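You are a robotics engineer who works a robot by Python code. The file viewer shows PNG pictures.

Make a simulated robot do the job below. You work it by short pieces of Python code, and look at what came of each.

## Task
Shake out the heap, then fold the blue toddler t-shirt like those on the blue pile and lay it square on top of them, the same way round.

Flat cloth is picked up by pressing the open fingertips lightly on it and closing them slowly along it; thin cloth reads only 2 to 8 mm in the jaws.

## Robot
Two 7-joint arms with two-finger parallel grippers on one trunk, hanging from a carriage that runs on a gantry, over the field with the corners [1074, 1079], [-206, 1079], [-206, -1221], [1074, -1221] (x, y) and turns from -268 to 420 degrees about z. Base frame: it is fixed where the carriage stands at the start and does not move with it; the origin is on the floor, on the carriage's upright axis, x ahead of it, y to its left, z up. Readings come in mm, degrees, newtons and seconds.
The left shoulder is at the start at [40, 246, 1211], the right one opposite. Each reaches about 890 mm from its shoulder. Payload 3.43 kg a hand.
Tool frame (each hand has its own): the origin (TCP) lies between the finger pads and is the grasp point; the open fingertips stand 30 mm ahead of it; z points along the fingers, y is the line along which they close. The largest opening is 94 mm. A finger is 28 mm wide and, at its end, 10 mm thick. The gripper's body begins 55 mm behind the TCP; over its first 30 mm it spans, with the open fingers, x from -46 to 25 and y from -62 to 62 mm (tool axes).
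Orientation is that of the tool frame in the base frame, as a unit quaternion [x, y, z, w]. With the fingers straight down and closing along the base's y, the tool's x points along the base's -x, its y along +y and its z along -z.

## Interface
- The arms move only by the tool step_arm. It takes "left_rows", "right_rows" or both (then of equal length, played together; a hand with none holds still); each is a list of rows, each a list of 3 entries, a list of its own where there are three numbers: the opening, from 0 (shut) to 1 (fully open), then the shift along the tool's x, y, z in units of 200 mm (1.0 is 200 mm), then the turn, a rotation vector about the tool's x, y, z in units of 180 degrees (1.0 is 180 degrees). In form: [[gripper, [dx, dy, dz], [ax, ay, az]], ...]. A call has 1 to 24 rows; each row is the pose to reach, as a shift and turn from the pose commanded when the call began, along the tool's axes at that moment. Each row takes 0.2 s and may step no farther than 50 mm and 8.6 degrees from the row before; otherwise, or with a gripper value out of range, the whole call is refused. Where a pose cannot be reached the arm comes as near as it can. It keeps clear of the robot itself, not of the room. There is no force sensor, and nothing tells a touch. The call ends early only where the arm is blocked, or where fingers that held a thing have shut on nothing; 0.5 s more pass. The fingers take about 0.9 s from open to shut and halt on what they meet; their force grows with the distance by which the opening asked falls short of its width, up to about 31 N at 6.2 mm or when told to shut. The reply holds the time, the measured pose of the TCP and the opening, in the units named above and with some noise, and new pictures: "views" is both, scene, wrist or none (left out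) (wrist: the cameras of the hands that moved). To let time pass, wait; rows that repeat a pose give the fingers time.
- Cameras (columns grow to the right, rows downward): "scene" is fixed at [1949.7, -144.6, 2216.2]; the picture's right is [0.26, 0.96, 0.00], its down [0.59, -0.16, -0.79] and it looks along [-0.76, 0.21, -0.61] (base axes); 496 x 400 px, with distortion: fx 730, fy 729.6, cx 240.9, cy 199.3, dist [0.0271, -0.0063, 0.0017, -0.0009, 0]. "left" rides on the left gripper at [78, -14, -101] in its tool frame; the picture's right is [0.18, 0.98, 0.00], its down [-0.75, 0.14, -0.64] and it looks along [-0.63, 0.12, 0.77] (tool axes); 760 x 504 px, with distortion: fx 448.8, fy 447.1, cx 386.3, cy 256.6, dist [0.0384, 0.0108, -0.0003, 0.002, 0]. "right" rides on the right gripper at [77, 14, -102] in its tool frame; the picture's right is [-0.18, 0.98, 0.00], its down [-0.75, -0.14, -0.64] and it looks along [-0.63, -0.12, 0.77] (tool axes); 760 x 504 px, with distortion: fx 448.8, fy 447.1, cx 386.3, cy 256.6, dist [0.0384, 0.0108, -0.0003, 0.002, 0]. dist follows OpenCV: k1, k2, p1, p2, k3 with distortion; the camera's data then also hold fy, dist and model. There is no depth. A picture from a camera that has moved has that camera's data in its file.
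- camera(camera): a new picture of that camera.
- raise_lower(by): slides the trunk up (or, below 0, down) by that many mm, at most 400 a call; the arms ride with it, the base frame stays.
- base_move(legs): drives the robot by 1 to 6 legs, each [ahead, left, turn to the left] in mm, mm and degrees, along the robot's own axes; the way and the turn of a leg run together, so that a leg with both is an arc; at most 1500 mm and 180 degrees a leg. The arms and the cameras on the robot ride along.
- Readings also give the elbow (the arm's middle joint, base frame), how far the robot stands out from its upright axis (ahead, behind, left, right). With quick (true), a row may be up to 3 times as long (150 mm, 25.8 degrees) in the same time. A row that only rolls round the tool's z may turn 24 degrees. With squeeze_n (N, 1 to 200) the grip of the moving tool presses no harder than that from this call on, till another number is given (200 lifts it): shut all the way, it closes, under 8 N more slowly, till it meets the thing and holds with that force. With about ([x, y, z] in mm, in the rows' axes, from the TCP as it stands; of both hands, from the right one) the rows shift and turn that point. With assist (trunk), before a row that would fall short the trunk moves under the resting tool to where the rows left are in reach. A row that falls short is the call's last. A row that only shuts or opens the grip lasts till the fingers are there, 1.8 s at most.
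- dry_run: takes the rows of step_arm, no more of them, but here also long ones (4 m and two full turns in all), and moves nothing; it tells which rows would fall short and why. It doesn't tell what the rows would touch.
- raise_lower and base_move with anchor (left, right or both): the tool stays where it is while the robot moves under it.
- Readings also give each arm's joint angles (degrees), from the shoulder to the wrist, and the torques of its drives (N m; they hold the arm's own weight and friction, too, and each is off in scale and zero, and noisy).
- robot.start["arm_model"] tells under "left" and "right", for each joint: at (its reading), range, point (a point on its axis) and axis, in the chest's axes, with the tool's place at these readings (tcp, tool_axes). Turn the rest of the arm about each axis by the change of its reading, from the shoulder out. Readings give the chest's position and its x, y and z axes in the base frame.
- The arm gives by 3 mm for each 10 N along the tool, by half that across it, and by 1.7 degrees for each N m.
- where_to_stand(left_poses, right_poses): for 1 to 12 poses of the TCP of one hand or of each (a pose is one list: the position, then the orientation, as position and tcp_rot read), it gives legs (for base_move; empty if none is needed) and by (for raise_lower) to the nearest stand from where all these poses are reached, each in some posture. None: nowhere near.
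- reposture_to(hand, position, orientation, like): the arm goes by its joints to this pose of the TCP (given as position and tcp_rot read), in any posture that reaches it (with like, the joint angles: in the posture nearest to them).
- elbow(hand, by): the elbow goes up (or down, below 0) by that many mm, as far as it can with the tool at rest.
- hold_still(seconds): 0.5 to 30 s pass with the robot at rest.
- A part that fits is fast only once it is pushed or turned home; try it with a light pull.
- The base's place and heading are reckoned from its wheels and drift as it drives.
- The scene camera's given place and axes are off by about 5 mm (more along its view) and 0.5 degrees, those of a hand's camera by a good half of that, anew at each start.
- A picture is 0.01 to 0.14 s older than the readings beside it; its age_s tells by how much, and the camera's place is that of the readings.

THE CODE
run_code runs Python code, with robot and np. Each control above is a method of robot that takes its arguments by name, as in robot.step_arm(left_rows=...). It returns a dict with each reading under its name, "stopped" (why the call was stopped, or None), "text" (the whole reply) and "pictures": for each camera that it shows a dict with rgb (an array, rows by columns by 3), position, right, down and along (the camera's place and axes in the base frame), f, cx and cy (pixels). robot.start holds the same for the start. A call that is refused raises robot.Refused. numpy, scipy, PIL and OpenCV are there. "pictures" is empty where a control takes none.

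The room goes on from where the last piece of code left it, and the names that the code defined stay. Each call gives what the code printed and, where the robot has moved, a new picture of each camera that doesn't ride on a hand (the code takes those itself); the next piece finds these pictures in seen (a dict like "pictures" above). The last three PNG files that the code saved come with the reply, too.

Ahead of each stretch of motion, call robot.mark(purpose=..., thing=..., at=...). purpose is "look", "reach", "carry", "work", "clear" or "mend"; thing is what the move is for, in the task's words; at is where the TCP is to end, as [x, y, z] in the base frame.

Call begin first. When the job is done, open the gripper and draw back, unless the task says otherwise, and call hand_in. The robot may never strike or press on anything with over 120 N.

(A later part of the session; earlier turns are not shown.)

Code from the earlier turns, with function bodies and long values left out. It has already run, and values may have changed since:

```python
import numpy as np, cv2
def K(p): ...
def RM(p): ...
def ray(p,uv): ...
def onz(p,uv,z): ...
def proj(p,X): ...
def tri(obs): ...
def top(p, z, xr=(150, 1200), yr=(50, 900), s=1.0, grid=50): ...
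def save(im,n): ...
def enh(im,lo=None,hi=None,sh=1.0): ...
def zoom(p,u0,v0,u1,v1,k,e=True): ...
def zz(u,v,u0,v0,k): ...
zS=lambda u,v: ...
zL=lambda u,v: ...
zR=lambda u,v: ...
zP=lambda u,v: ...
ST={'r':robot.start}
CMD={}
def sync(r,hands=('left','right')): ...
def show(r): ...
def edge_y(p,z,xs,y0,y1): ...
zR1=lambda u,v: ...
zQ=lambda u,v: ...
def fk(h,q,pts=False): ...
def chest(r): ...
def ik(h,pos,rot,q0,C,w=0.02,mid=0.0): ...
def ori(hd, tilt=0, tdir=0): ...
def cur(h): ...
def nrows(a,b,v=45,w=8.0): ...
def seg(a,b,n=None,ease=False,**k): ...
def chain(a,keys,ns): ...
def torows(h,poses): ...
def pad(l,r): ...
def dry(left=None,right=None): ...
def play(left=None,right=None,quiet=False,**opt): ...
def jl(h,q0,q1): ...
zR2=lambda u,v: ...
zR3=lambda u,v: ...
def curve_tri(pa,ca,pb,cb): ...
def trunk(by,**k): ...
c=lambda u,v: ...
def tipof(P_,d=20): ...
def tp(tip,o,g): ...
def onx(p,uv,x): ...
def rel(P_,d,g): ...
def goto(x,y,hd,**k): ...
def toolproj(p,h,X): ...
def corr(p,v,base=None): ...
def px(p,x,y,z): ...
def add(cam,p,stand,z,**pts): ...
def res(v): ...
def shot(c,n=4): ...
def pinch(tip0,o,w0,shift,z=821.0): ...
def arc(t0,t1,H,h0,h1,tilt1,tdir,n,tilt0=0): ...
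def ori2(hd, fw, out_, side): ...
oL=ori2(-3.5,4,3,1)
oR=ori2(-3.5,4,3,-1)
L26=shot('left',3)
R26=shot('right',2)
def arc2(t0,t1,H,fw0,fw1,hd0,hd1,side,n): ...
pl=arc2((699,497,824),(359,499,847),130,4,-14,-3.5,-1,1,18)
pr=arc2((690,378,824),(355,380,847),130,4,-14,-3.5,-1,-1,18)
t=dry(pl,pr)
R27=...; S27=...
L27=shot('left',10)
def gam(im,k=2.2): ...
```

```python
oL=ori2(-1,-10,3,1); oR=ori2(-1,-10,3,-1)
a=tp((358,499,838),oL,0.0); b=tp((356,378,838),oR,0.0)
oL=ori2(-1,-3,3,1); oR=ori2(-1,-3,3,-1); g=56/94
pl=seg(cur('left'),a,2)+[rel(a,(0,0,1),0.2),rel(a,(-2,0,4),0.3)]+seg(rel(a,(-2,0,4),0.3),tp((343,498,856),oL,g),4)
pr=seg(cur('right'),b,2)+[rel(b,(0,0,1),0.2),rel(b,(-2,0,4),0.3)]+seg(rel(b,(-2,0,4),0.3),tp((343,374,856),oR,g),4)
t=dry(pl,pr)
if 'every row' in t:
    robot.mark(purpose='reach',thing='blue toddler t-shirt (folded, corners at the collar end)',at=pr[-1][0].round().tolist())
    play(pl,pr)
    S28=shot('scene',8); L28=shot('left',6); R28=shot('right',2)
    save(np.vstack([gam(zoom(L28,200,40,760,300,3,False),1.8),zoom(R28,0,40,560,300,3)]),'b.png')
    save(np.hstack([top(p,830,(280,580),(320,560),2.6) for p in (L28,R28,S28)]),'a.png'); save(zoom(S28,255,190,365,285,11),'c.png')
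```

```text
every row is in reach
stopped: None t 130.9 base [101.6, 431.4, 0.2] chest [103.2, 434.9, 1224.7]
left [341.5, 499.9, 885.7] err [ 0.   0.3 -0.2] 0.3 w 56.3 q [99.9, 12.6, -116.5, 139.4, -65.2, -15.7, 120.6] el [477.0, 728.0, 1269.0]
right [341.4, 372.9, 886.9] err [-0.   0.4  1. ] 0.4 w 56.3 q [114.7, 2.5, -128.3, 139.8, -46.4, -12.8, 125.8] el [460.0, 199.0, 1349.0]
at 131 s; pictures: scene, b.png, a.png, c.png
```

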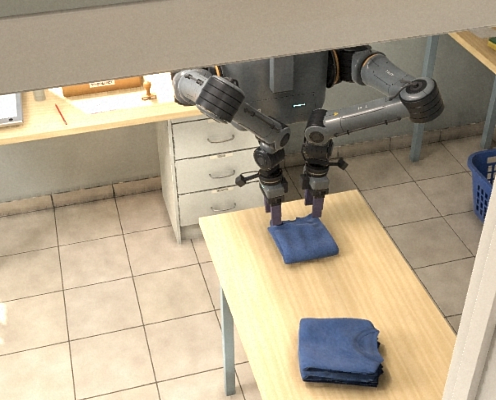

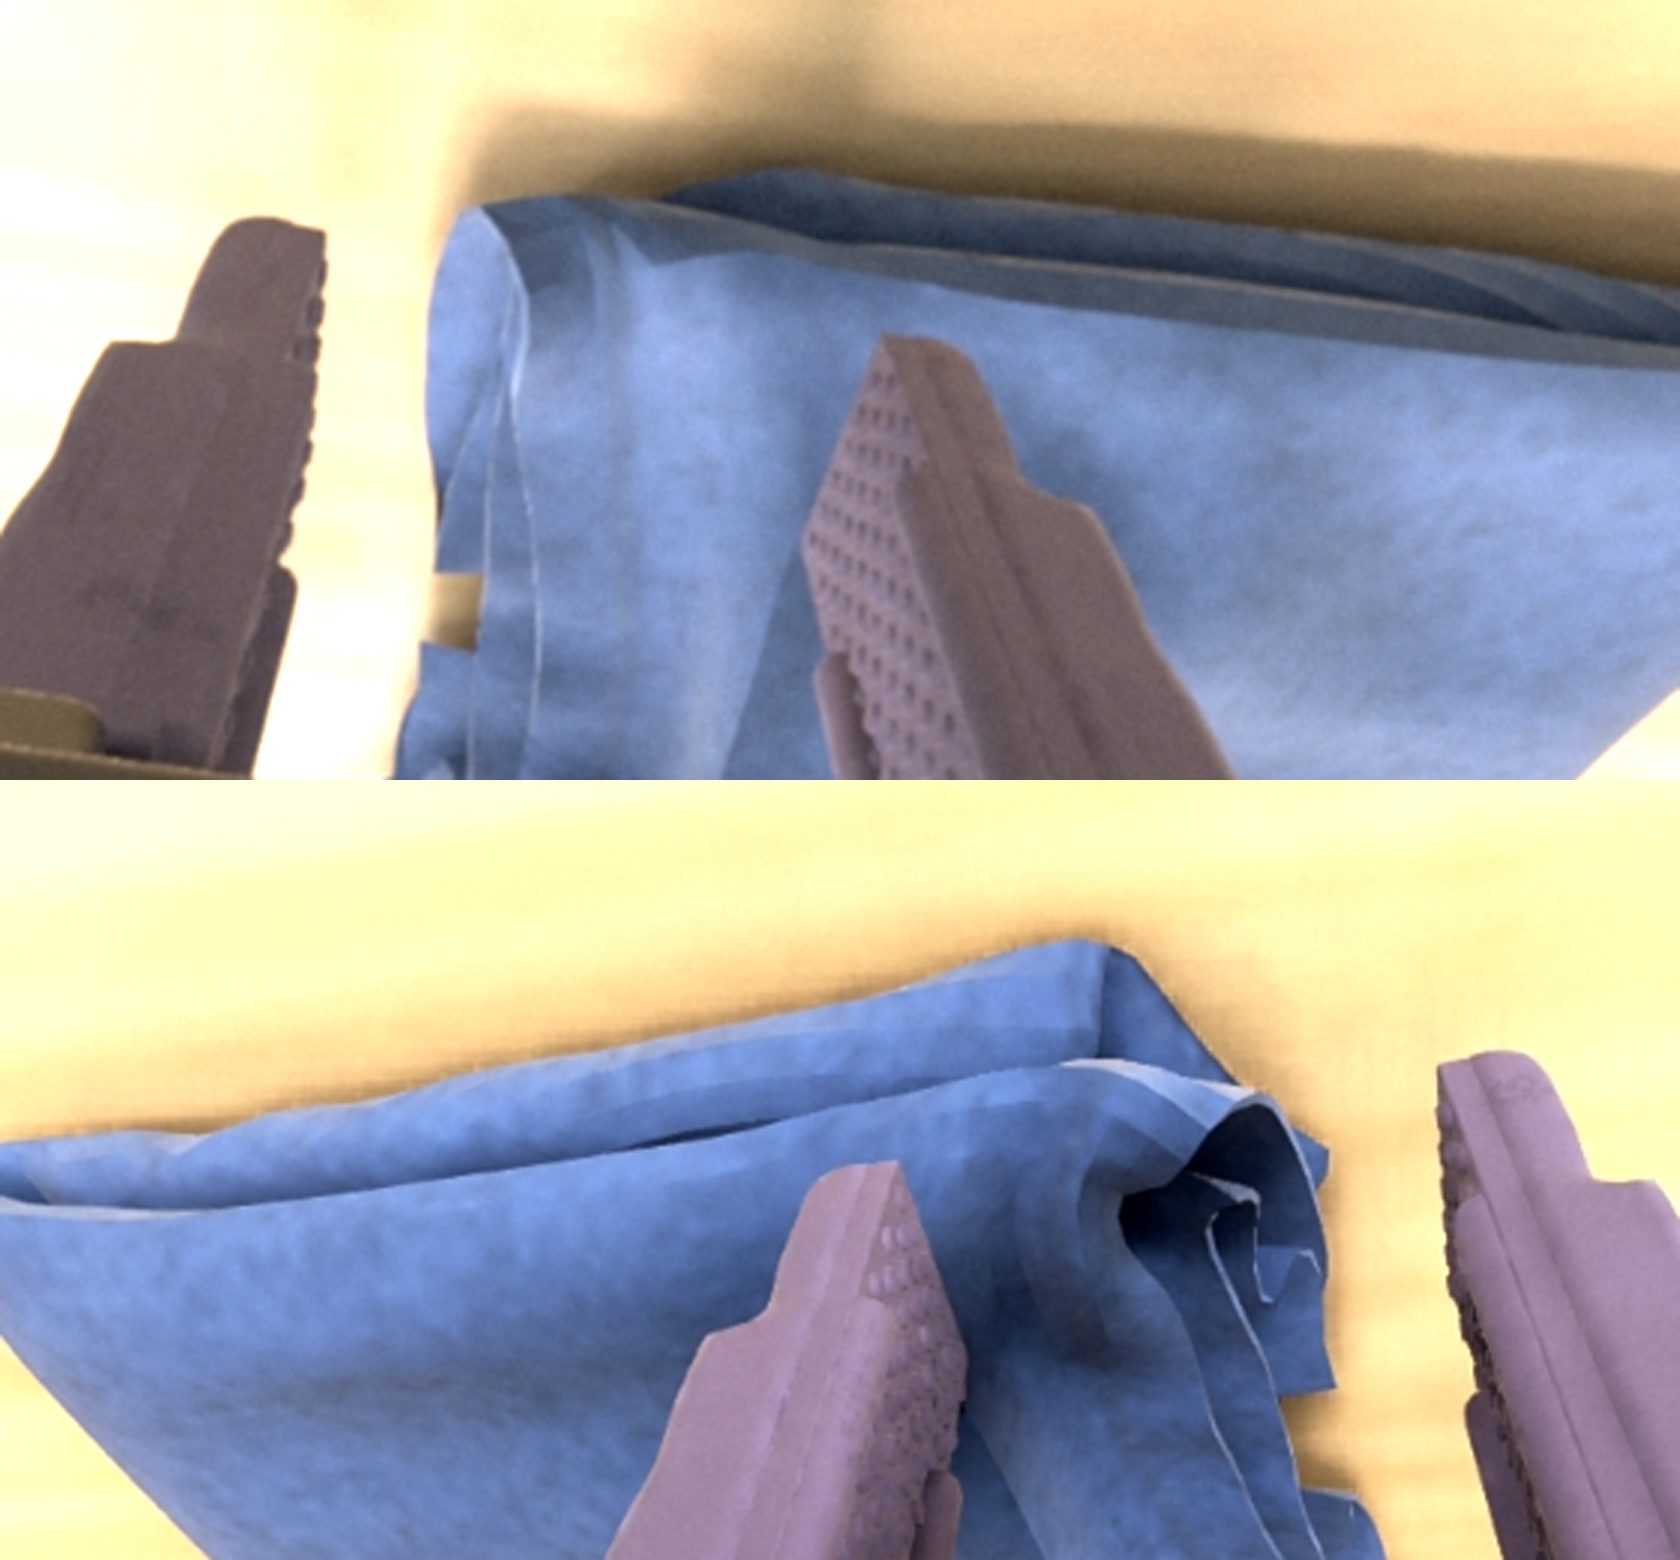

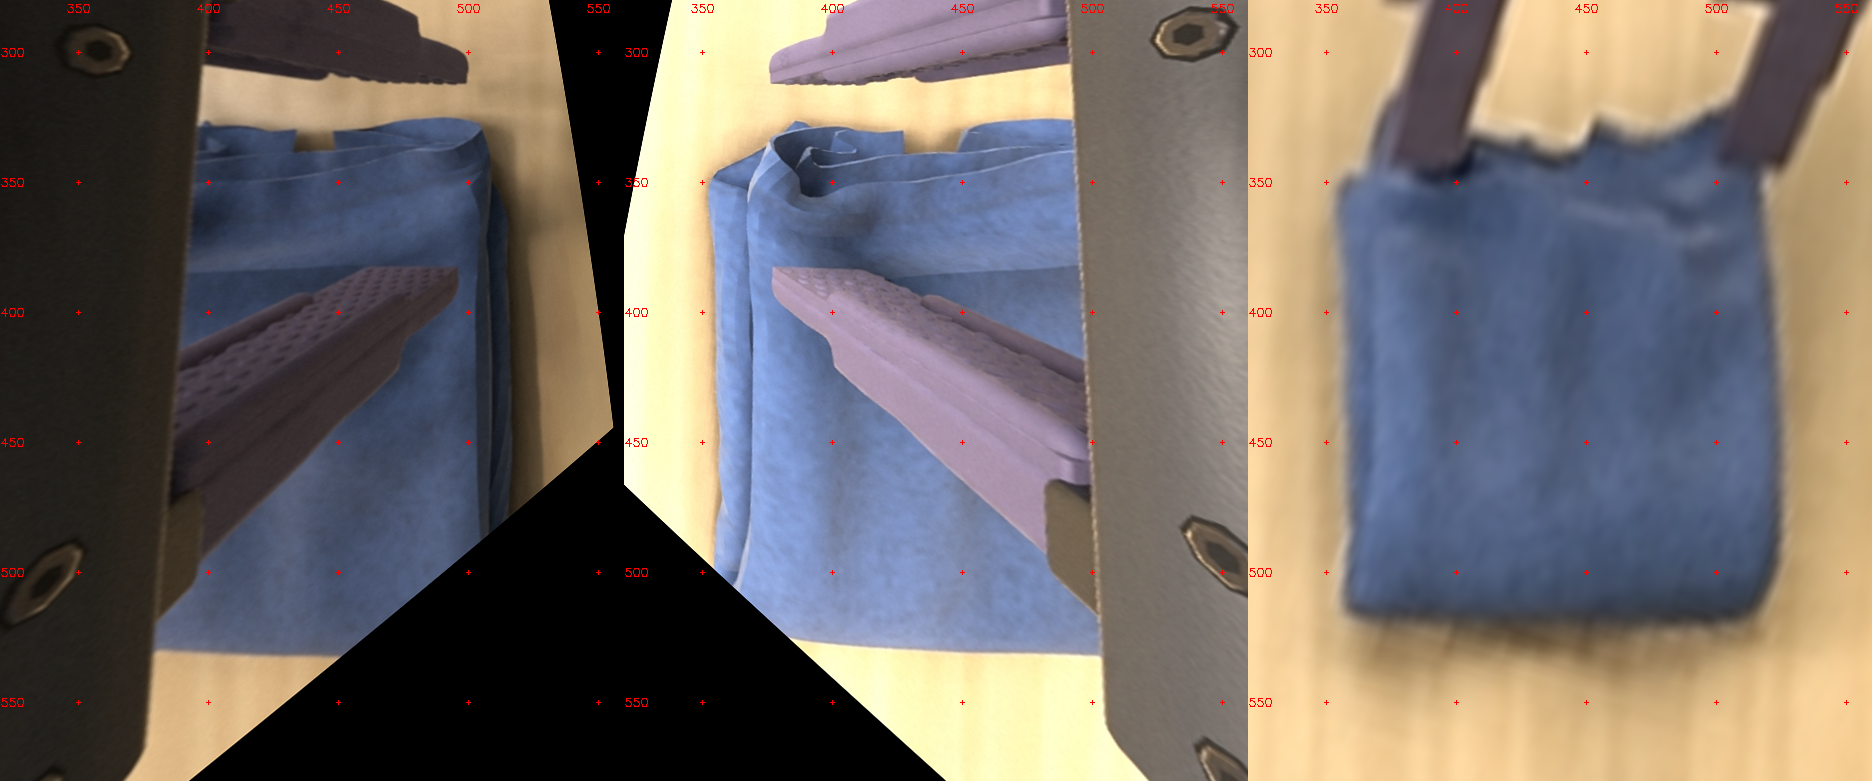

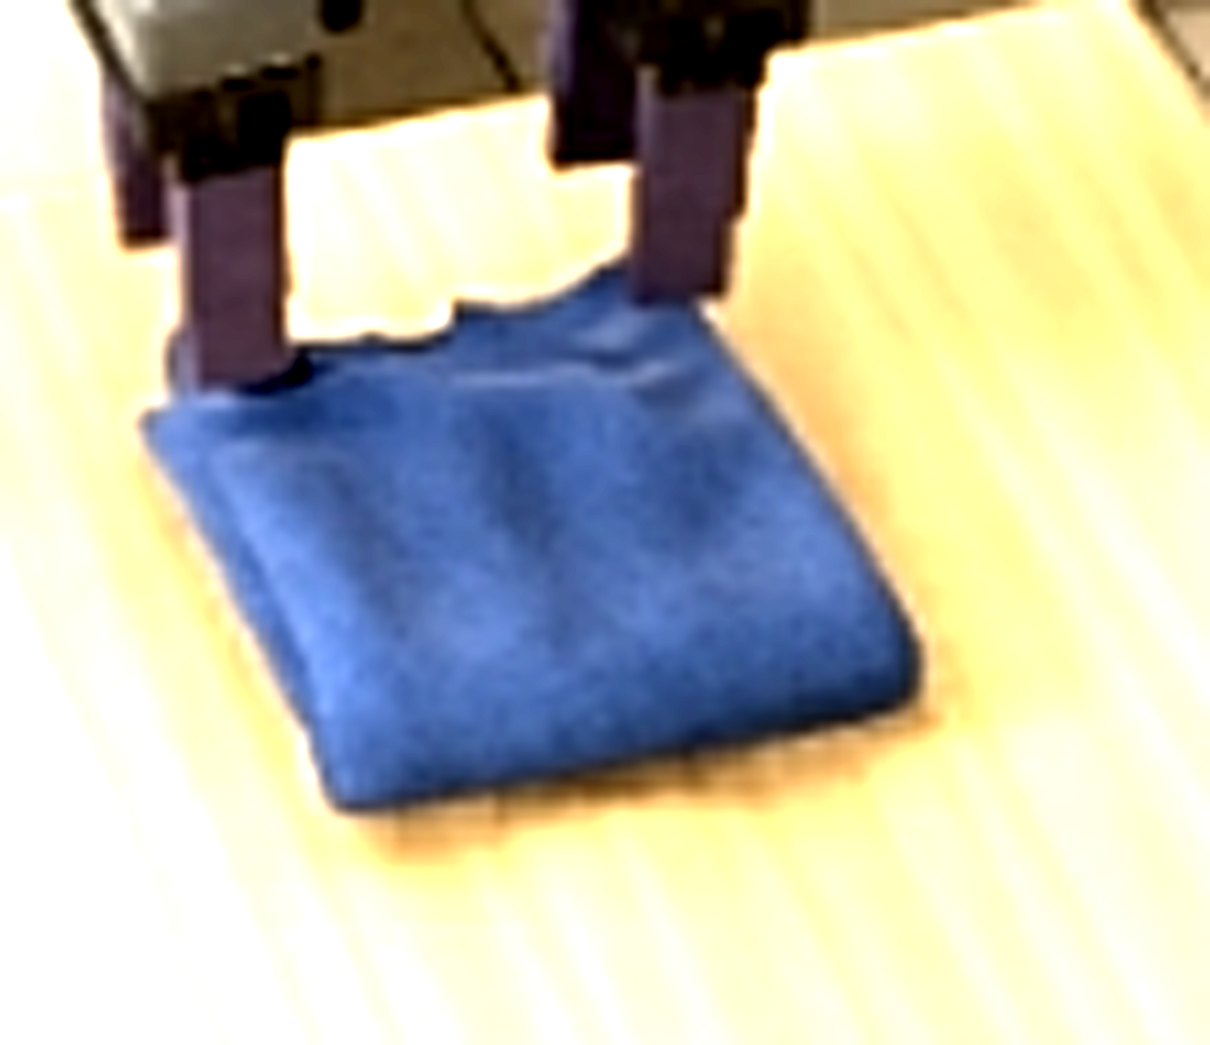

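```python
oL=ori2(-1,-4,3,1); oR=ori2(-1,-4,3,-1); w0=52
pl=chain(cur('left'),[tp((340,497,832),oL,w0/94),tp((340,497,823),oL,w0/94)],[2,1])
pr=chain(cur('right'),[tp((340,375,832),oR,w0/94),tp((340,375,823),oR,w0/94)],[2,1])
ws=[52,45,38,31,24,17,12,0,0,0]; fr=[0,.14,.29,.44,.6,.75,.87,1,1,1]
pl+=[tp((340+22*f,497,823-1.5*f),oL,w/94) for w,f in zip(ws,fr)]
pr+=[tp((340+22*f,375,823-1.5*f),oR,w/94) for w,f in zip(ws,fr)]
t=dry(pl,pr)
if 'every row' in t:
    robot.mark(purpose='reach',thing='blue toddler t-shirt (folded, corners at the collar end)',at=pr[-1][0].round().tolist())
    play(pl,pr)
    S29=shot('scene',8); L29=shot('left',6); R29=shot('right',2)
    save(np.vstack([gam(zoom(L29,200,40,760,300,3,False),1.8),zoom(R29,0,40,560,300,3)]),'b.png'); save(zoom(S29,255,190,365,285,11),'c.png')
```

```text
every row is in reach
stopped: None t 133.8 base [101.6, 431.4, 0.2] chest [103.1, 434.7, 1224.2]
left [359.2, 497.8, 855.8] err [-0.7 -0.8  4.4] 0.4 w 4.5 q [96.2, 13.0, -119.9, 134.4, -63.4, -20.0, 114.8] el [479.0, 731.0, 1245.0]
right [359.5, 373.2, 855.7] err [-0.4 -0.3  4.3] 0.4 w 4.2 q [108.1, 4.1, -130.6, 134.9, -48.0, -17.1, 120.5] el [473.0, 189.0, 1310.0]
at 134 s; pictures: scene, b.png, c.png
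```

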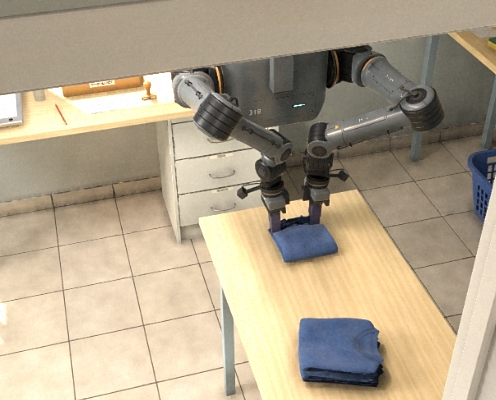

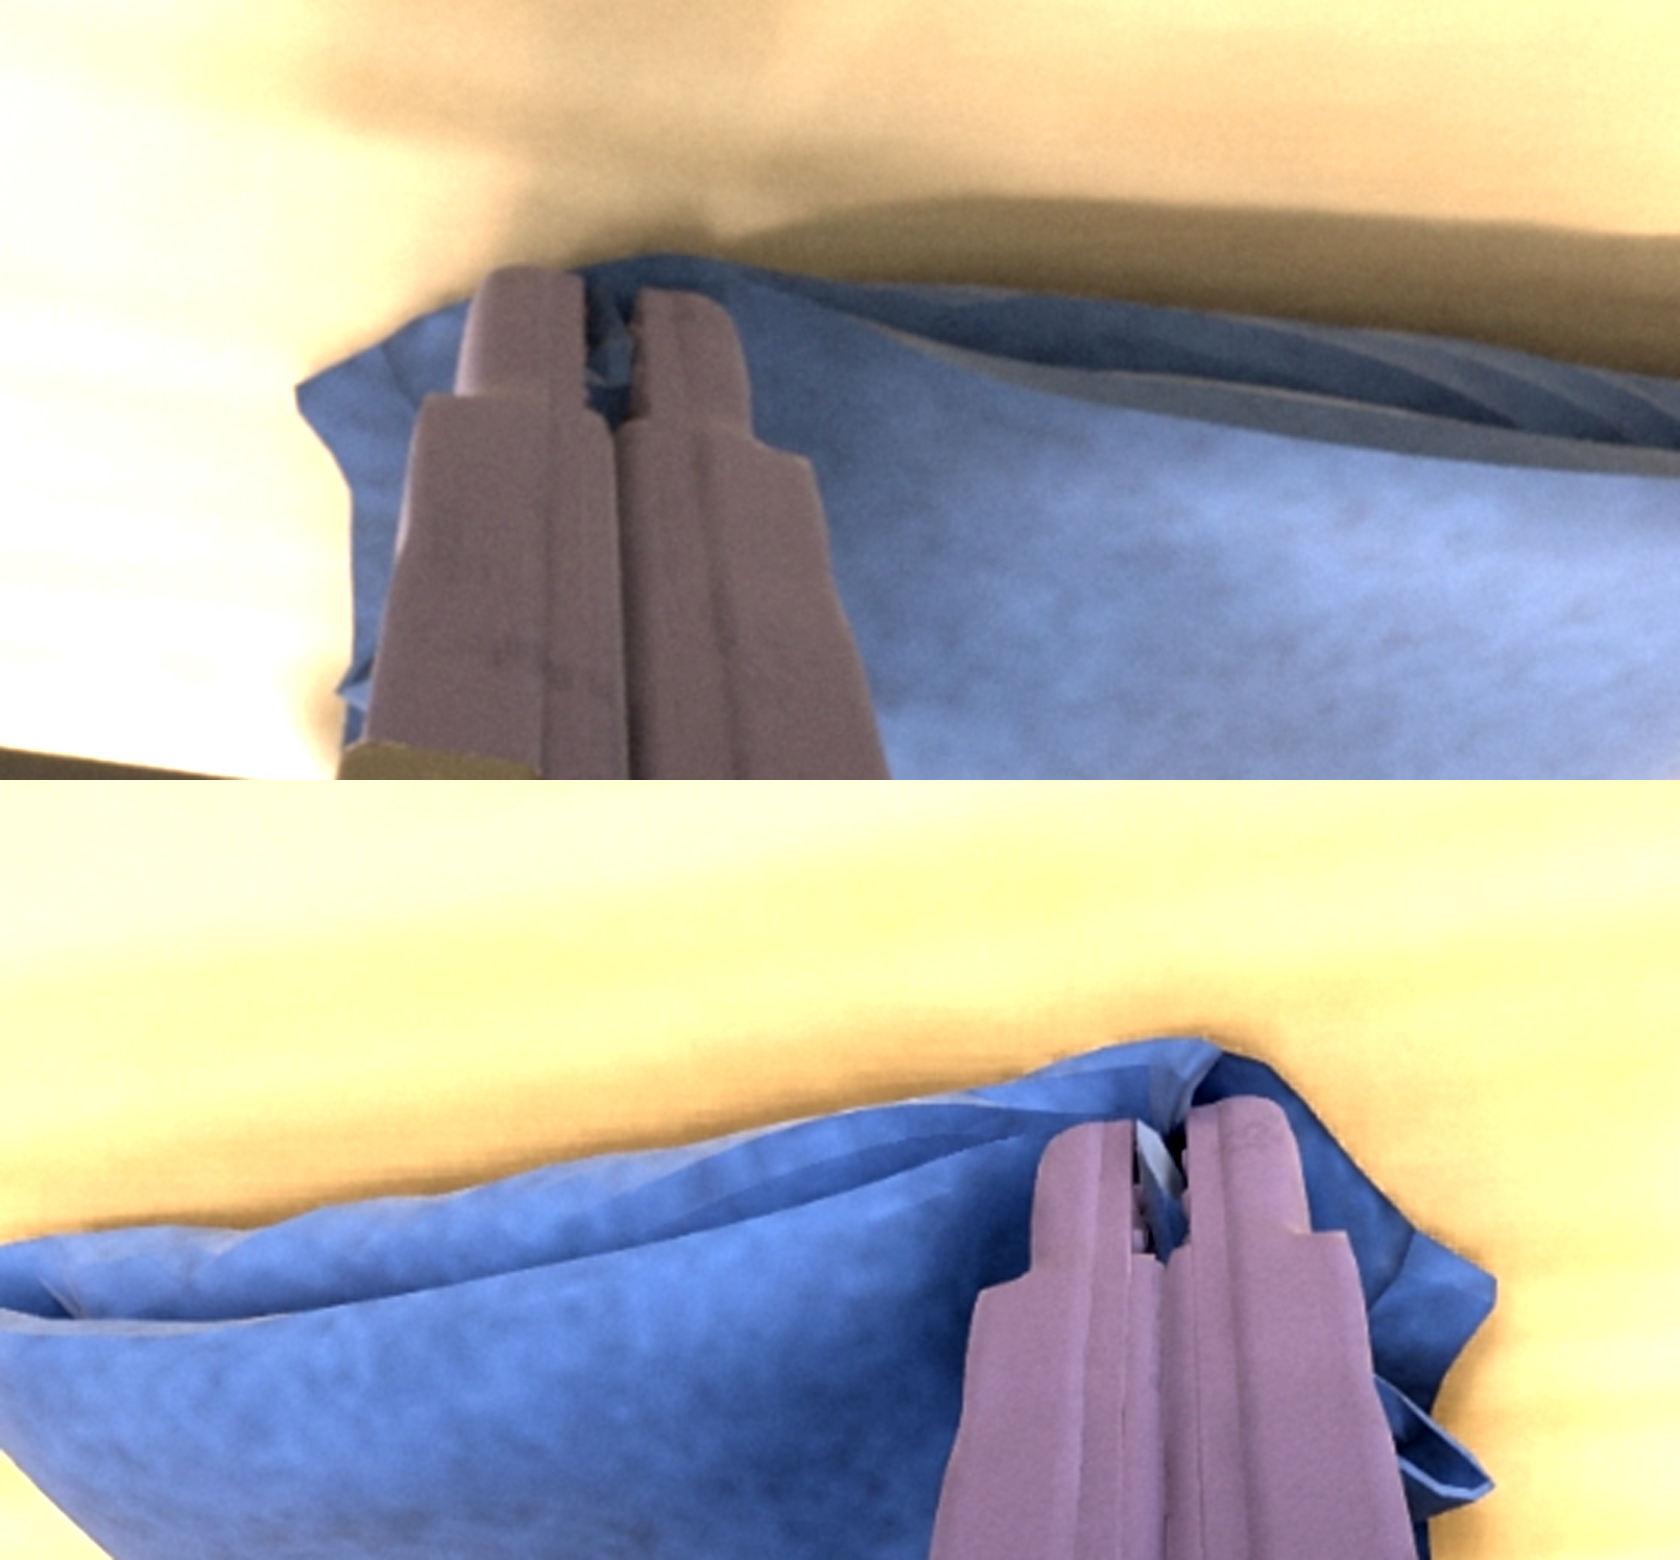

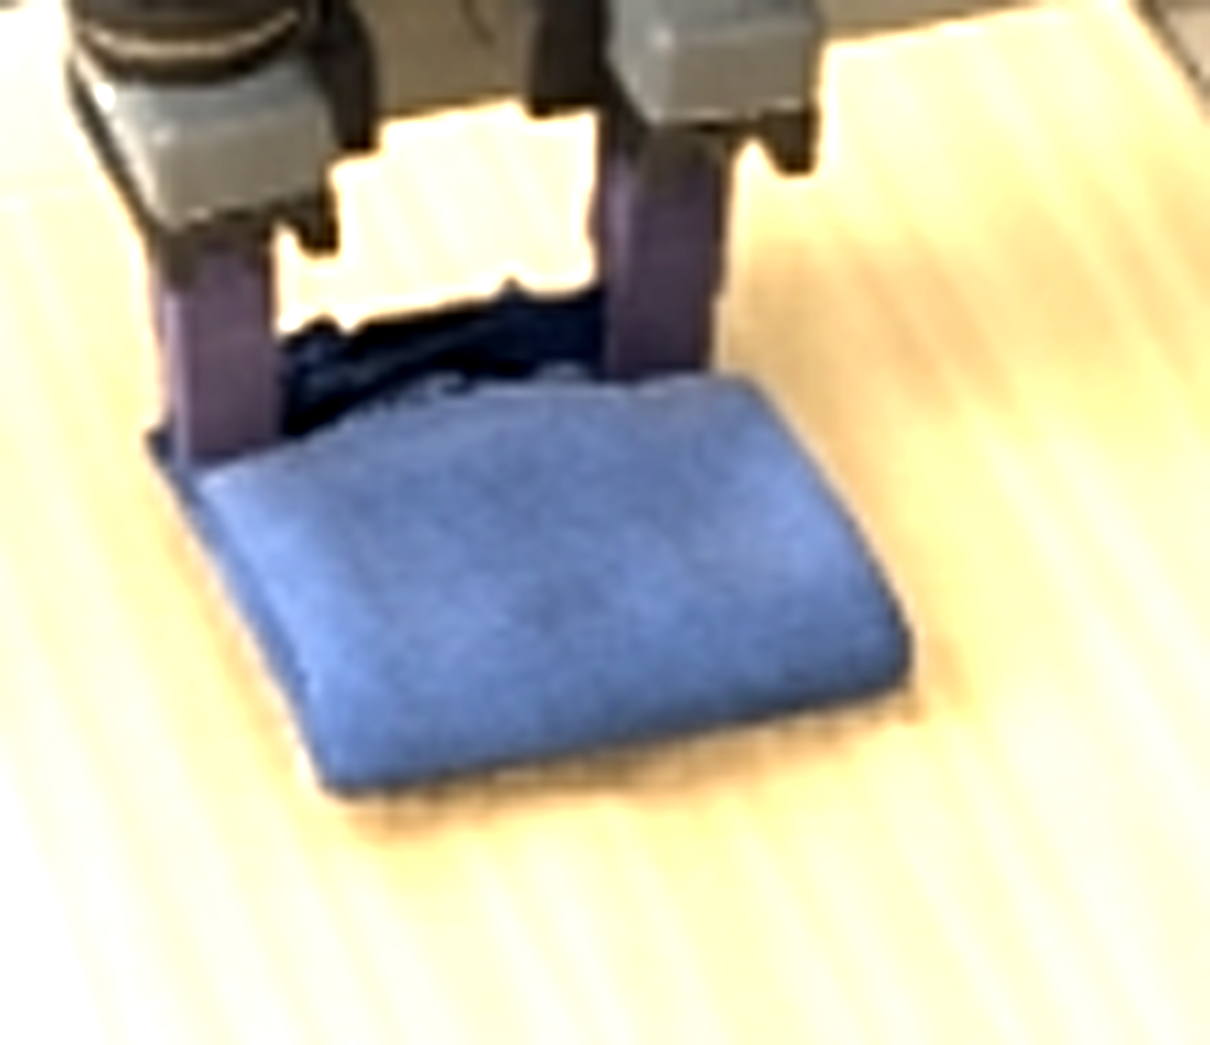

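```python
def scoop(y,side,w,a,xi=366,zo=820.0):
    ar=np.radians(a); we=max(w,5)
    c=np.array([xi-we/2*np.cos(ar),y,zo+we/2*np.sin(ar)])
    return tp(c,ori2(-1,-a,0.5,side),w/94)
def mk(y,side,h):
    p0=cur(h); up=scoop(y,side,56,11,zo=838)
    out=[rel(p0,(-3,0,5),0.16),rel(p0,(-8,0,10),0.3)]; out+=seg(out[-1],up,3)
    out+=[scoop(y,side,56,11,zo=826),scoop(y,side,56,11),scoop(y,side,56,11)]
    out2=[scoop(y,side,w,a) for w,a in ((50,11),(44,11),(38,12),(32,13),(26,15),(20,18),(14,21))]
    out2+=[scoop(y,side,0,22,zo=z) for z in (822,823,823)]
    return out,out2
pl,pl2=mk(496.5,1,'left'); pr,pr2=mk(377,-1,'right')
t=dry(pl+pl2,pr+pr2)
if 'every row' in t:
    robot.mark(purpose='mend',thing='blue toddler t-shirt (grip all layers)',at=pr2[-1][0].round().tolist())
    play(pl,pr)
    L30=shot('left',6); R30=shot('right',2)
    save(np.vstack([gam(zoom(L30,200,40,760,300,3,False),1.8),zoom(R30,0,40,560,300,3)]),'b.png')
```

```text
left hand would fall short: row 4, 5, 6, 7 (row 4: the arm would meet the other arm; short by 5.0 mm and 2.0 degrees; another posture of the arm reaches the last pose; with assist the robot looks for a place from which the rows are in reach)
right hand would fall short: row 6, 7 (row 6: the arm would meet the other arm; short by 12.0 mm and 0.0 degrees; another posture of the arm reaches the last pose; with assist the robot looks for a place from which the rows are in reach)
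at 134 s; pictures: scene
```

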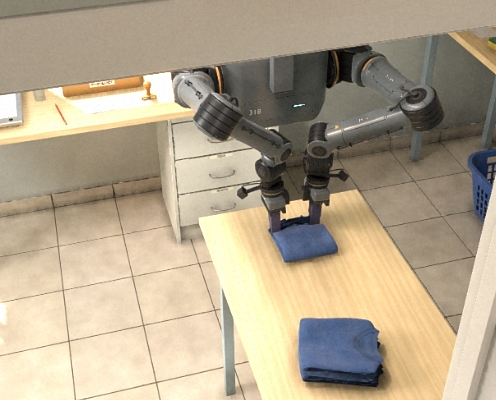

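```python
for ROLL in (1.5,2.0,2.5,3.0):
    def scoop(y,side,w,a,xi=366,zo=820.0):
        ar=np.radians(a); we=max(w,5)
        c=np.array([xi-we/2*np.cos(ar),y,zo+we/2*np.sin(ar)])
        return tp(c,ori2(-1,-a,ROLL,side),w/94)
    pl,pl2=mk(498,1,'left'); pr,pr2=mk(376.5,-1,'right')
    t=dry(pl+pl2,pr+pr2)
    if 'every row' in t: break
print(ROLL)
if 'every row' in t:
    robot.mark(purpose='mend',thing='blue toddler t-shirt (grip all layers)',at=pr2[-1][0].round().tolist())
    play(pl,pr)
    L30=shot('left',6); R30=shot('right',2)
    save(np.vstack([gam(zoom(L30,200,40,760,300,3,False),1.8),zoom(R30,0,40,560,300,3)]),'b.png')
```

```text
left hand would fall short: row 5 (row 5: the arm would meet the other arm; short by 7.0 mm and 2.0 degrees; another posture of the arm reaches the last pose; with assist the robot looks for a place from which the rows are in reach)
left hand would fall short: row 5 (row 5: the arm would meet the other arm; short by 5.0 mm and 1.0 degrees; another posture of the arm reaches the last pose; with assist the robot looks for a place from which the rows are in reach)
left hand would fall short: row 5 (row 5: the arm would meet the other arm; short by 4.0 mm and 1.0 degrees; another posture of the arm reaches the last pose; with assist the robot looks for a place from which the rows are in reach)
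every row is in reach
3.0
t: 135.6
left_position: [335.2, 499.7, 871.0]
left_tcp_rot: [0.713, 0.695, 0.042, 0.083]
left_gripper_width: 56.3
left_joint angles: [98.6, 5.5, -119.8, 141.2, -68.5, -26.2, 129.8]
left_joint torques: [15.05, 1.39, 5.93, 1.11, -0.22, -0.02, 0.17]
left_elbow: [481.0, 687.0, 1259.0]
right_position: [334.3, 374.8, 872.6]
right_tcp_rot: [-0.699, 0.709, -0.048, 0.082]
right_gripper_width: 55.6
right_joint angles: [110.1, -4.0, -126.9, 141.2, -55.0, -23.3, 135.9]
right_joint torques: [13.11, 2.22, 5.83, 0.29, 0.19, -0.12, -0.18]
right_elbow: [465.9, 238.0, 1321.0]
left joints allow a turn about the tool's z of: [80.0, -40.0]
right joints allow a turn about the tool's z of: [30.0, -310.0]
trunk travel left (down, up): [-617.0, 164.0]
robot x, y, heading: [101.6, 431.4, 0.2]
stands out: [450.0, 90.0, 340.0, 310.0]
chest position: [103.0, 434.7, 1223.5]
chest axes: [[1.0, 0.0009, -0.0002], [-0.0009, 1.0, 0.0], [0.0002, 0.0, 1.0]]
stopped in row 7 (left hand): the arm was blocked (arm near the other arm); the commanded pose is now the measured one
stopped: stopped in row 7 (left hand): the arm was blocked (arm near the other arm); the commanded pose is now the measured one t 135.6 base [101.6, 431.4, 0.2] chest [103.0, 434.7, 1223.5]
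left [335.2, 499.7, 871.0] err [ 2.4  0.  16.2] 0.9 w 56.3 q [98.6, 5.5, -119.8, 141.2, -68.5, -26.2, 129.8] el [481.0, 687.0, 1259.0]
right [334.3, 374.8, 872.6] err [ 1.5 -0.2 17.8] 0.5 w 55.6 q [110.1, -4.0, -126.9, 141.2, -55.0, -23.3, 135.9] el [465.9, 238.0, 1321.0]
Traceback (most recent call last):
  File "code71", line 13, in <module>
    play(pl,pr)
    ~~~~^^^^^^^
  File "code10", line 40, in play
    print(r['text']); show(r); raise RuntimeError('stopped')
                               ^^^^^^^^^^^^^^^^^^^^^^^^^^^^^
RuntimeError: stopped
at 136 s; pictures: scene
```

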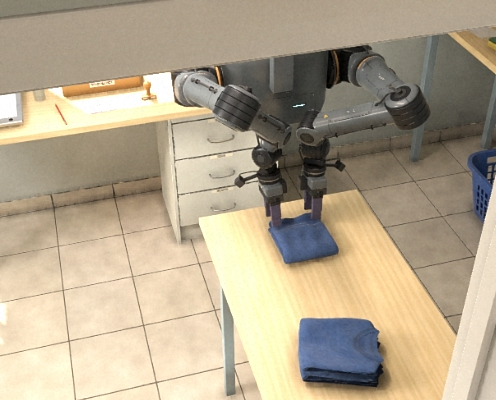

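```python
sync(ST['r']); CMD['left'][2]=CMD['right'][2]=56/94
robot.mark(purpose='mend',thing='blue toddler t-shirt (grip all layers)',at=CMD['right'][0].round().tolist())
r=robot.base_move(legs=[[-70,0,0]],anchor='both'); ST['r']=r; sync(r); show(r); C=chest(r)
L30=shot('left',6); R30=shot('right',2)
save(np.vstack([gam(zoom(L30,200,40,760,300,3,False),1.8),zoom(R30,0,40,560,300,3)]),'b.png')
save(np.hstack([top(p,826,(280,480),(320,560),3.5) for p in (L30,R30)]),'a.png')
for ROLL in (1.5,2.0,2.5,3.0):
    pl=[scoop(498,1,56,11,zo=826),scoop(498,1,56,11)]; pr=[scoop(376.5,-1,56,11,zo=826),scoop(376.5,-1,56,11)]
    _,pl2=mk(498,1,'left'); _,pr2=mk(376.5,-1,'right')
    print(ROLL); t=dry(pl+pl2,pr+pr2)
```

```text
stopped: None t 137.7 base [31.4, 434.3, 0.5] chest [34.5, 434.6, 1224.4]
left [337.2, 499.6, 870.5] err [0. 0. 0.] 0.0 w 56.3 q [99.5, 14.8, -119.6, 132.3, -64.0, -21.3, 111.3] el [407.0, 741.0, 1264.0]
right [335.7, 375.0, 872.8] err [0. 0. 0.] 0.0 w 55.6 q [111.4, 4.8, -129.9, 132.8, -50.2, -17.6, 118.9] el [398.0, 185.0, 1330.0]
1.5
left hand would fall short: row 9, 10 (row 9: the arm would meet the other arm; short by 3.0 mm and 5.0 degrees; another posture of the arm reaches the last pose; with assist the robot looks for a place from which the rows are in reach)
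2.0
left hand would fall short: row 9 (row 9: the arm would meet the other arm; short by 2.0 mm and 3.0 degrees; another posture of the arm reaches the last pose; with assist the robot looks for a place from which the rows are in reach)
2.5
every row is in reach
3.0
every row is in reach
at 138 s; pictures: scene, b.png, a.png
```

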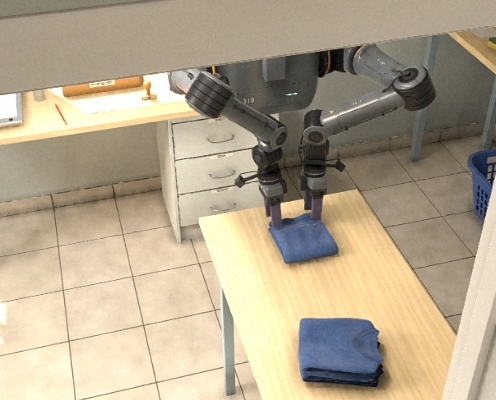

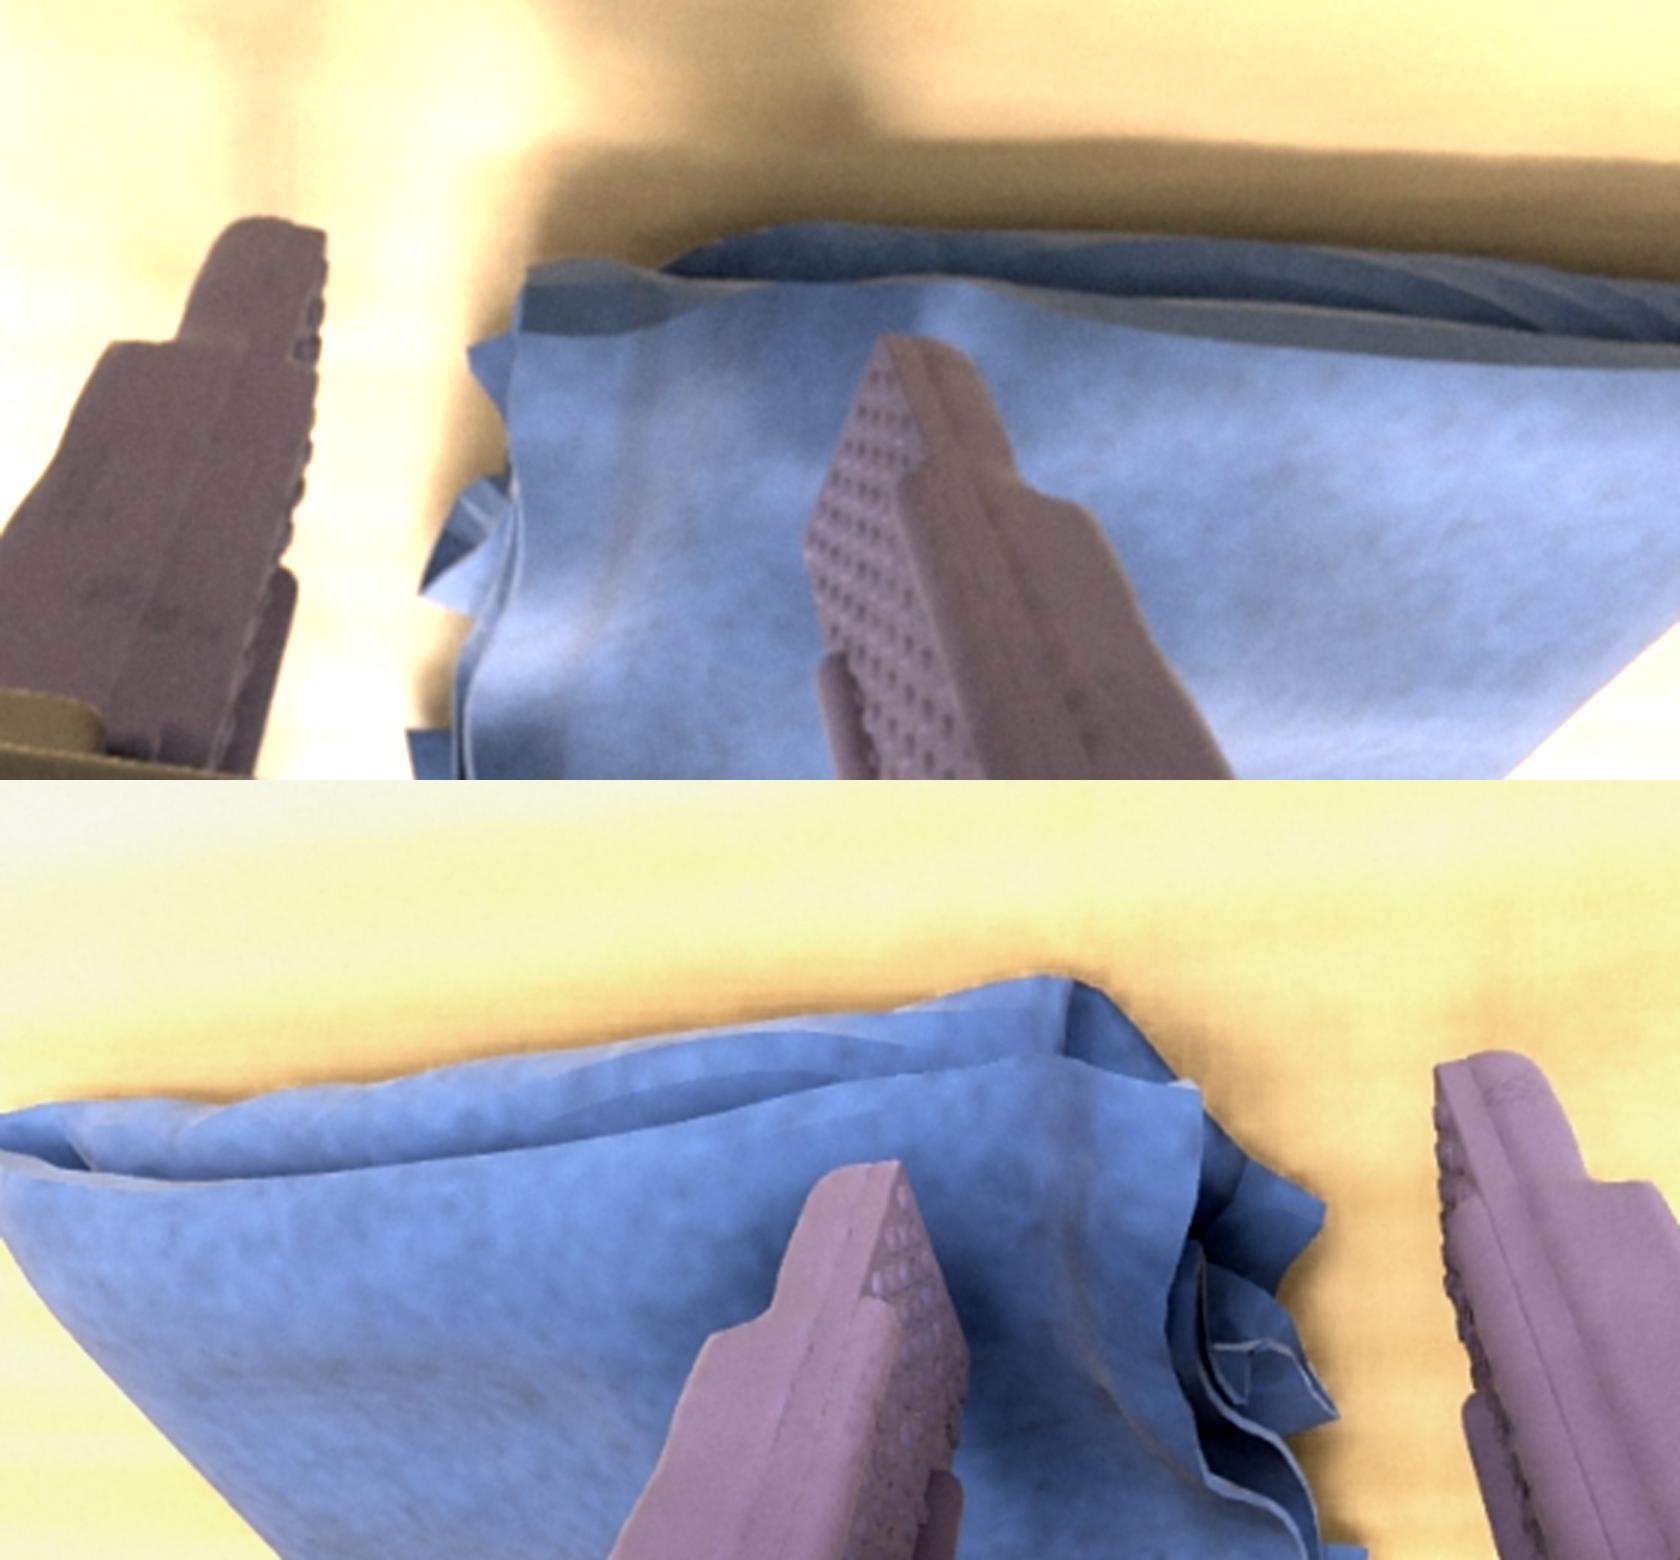

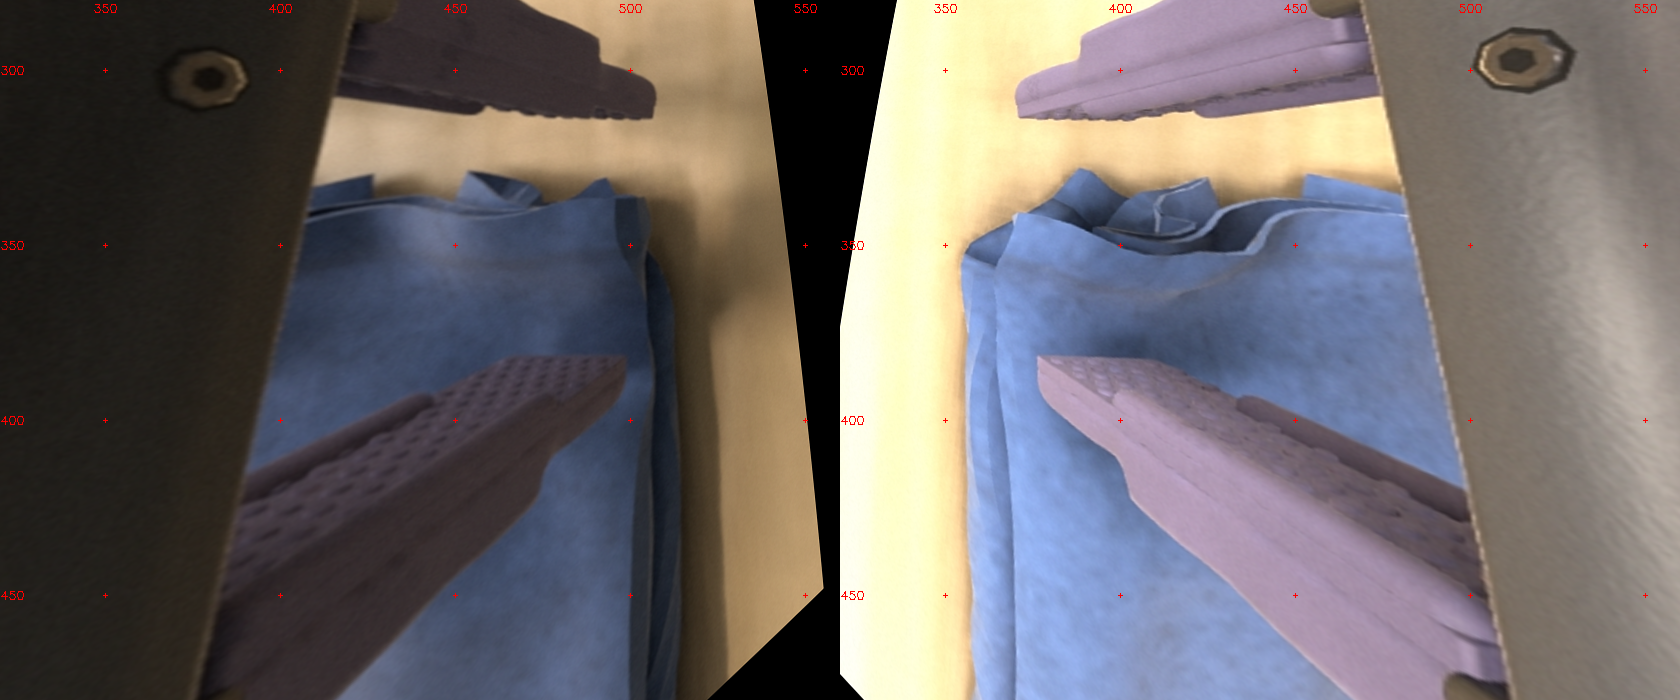

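```python
def scoop(y,side,w,a,xi=374,zo=820.0):
    ar=np.radians(a); we=max(w,5)
    c=np.array([xi-we/2*np.cos(ar),y,zo+we/2*np.sin(ar)])
    return tp(c,ori2(-1,-a,3+(a-11)*0.15,side),w/94)
def half(y,side): return [scoop(y,side,56,11,zo=826),scoop(y,side,56,11),scoop(y,side,56,11)]+[scoop(y,side,w,a) for w,a in ((50,11),(44,11),(38,12),(32,13),(26,15),(22,17))]
def rest(y,side): return [scoop(y,side,w,a) for w,a in ((17,19),(12,21))]+[scoop(y,side,0,21,zo=z) for z in (823,824,824)]
pl,pr=half(497,1),half(377,-1)
t=dry(pl+rest(497,1),pr+rest(377,-1))
if 'every row' in t:
    robot.mark(purpose='mend',thing='blue toddler t-shirt (grip all layers)',at=rest(377,-1)[-1][0].round().tolist())
    play(pl,pr)
    L31=shot('left',6); R31=shot('right',2)
    save(np.vstack([gam(zoom(L31,220,60,560,280,5,False),2.2),zoom(R31,220,60,560,280,5)]),'b.png')
```

```text
every row is in reach
stopped: None t 139.7 base [31.2, 434.3, 0.4] chest [33.0, 434.4, 1223.8]
left [349.2, 498.7, 855.4] err [-5.6 -0.5  3.6] 1.0 w 21.0 q [97.6, 13.3, -122.0, 131.1, -64.3, -29.7, 111.5] el [409.0, 733.0, 1252.0]
right [349.1, 374.9, 855.5] err [-5.6 -0.2  3.7] 1.2 w 21.7 q [107.8, 4.0, -131.3, 131.2, -52.1, -25.9, 118.2] el [404.0, 189.0, 1308.0]
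at 140 s; pictures: scene
```

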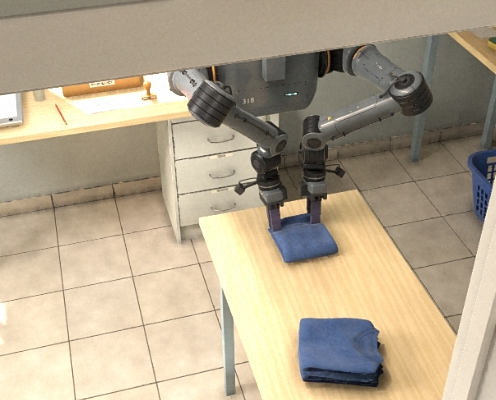

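```python
L31=shot('left',6); R31=shot('right',2)
save(gam(zoom(L31,220,60,560,280,4,False),2.2),'l31.png'); save(zoom(R31,220,60,560,280,4),'r31.png')
```

```text
at 140 s; pictures: l31.png, r31.png
```

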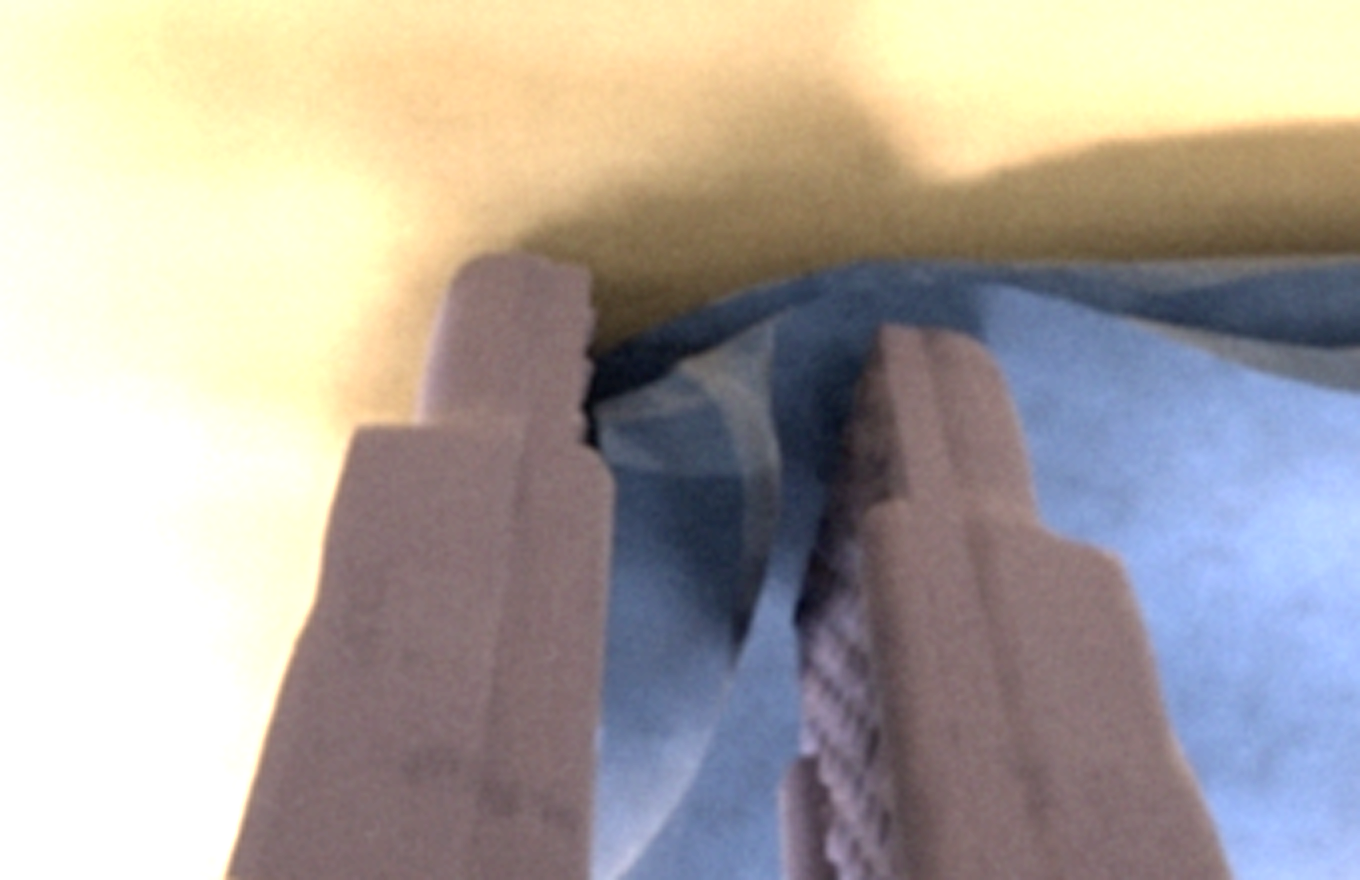

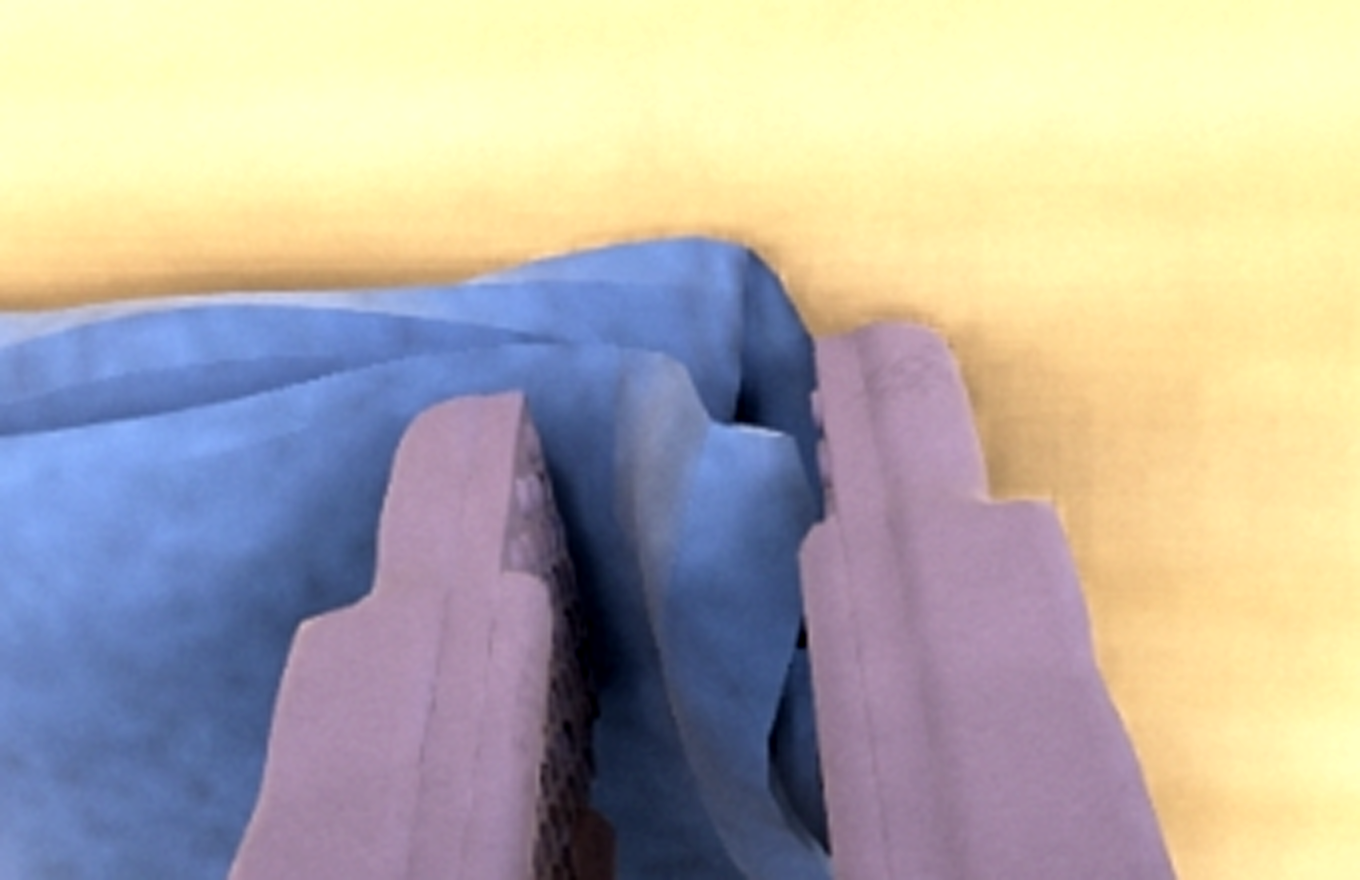

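```python
ims=[]
for p,pts in ((L31,[(331,493,822),(338,470,822),(352,508,822)]),(R31,[(329,389,822),(338,410,822),(350,356,822)])):
    im=zoom(p,220,60,560,340,3,False)
    if p is L31: im=gam(im)
    for u,v in proj(p,pts): cv2.drawMarker(im,(int((u-220+.5)*3),int((v-60+.5)*3)),(255,0,0),cv2.MARKER_CROSS,14,2)
    ims.append(im)
save(np.hstack(ims),'chk.png')
save(zoom(shot('scene',8),255,190,365,285,10),'sc.png')
```

```text
at 140 s; pictures: sc.png
```

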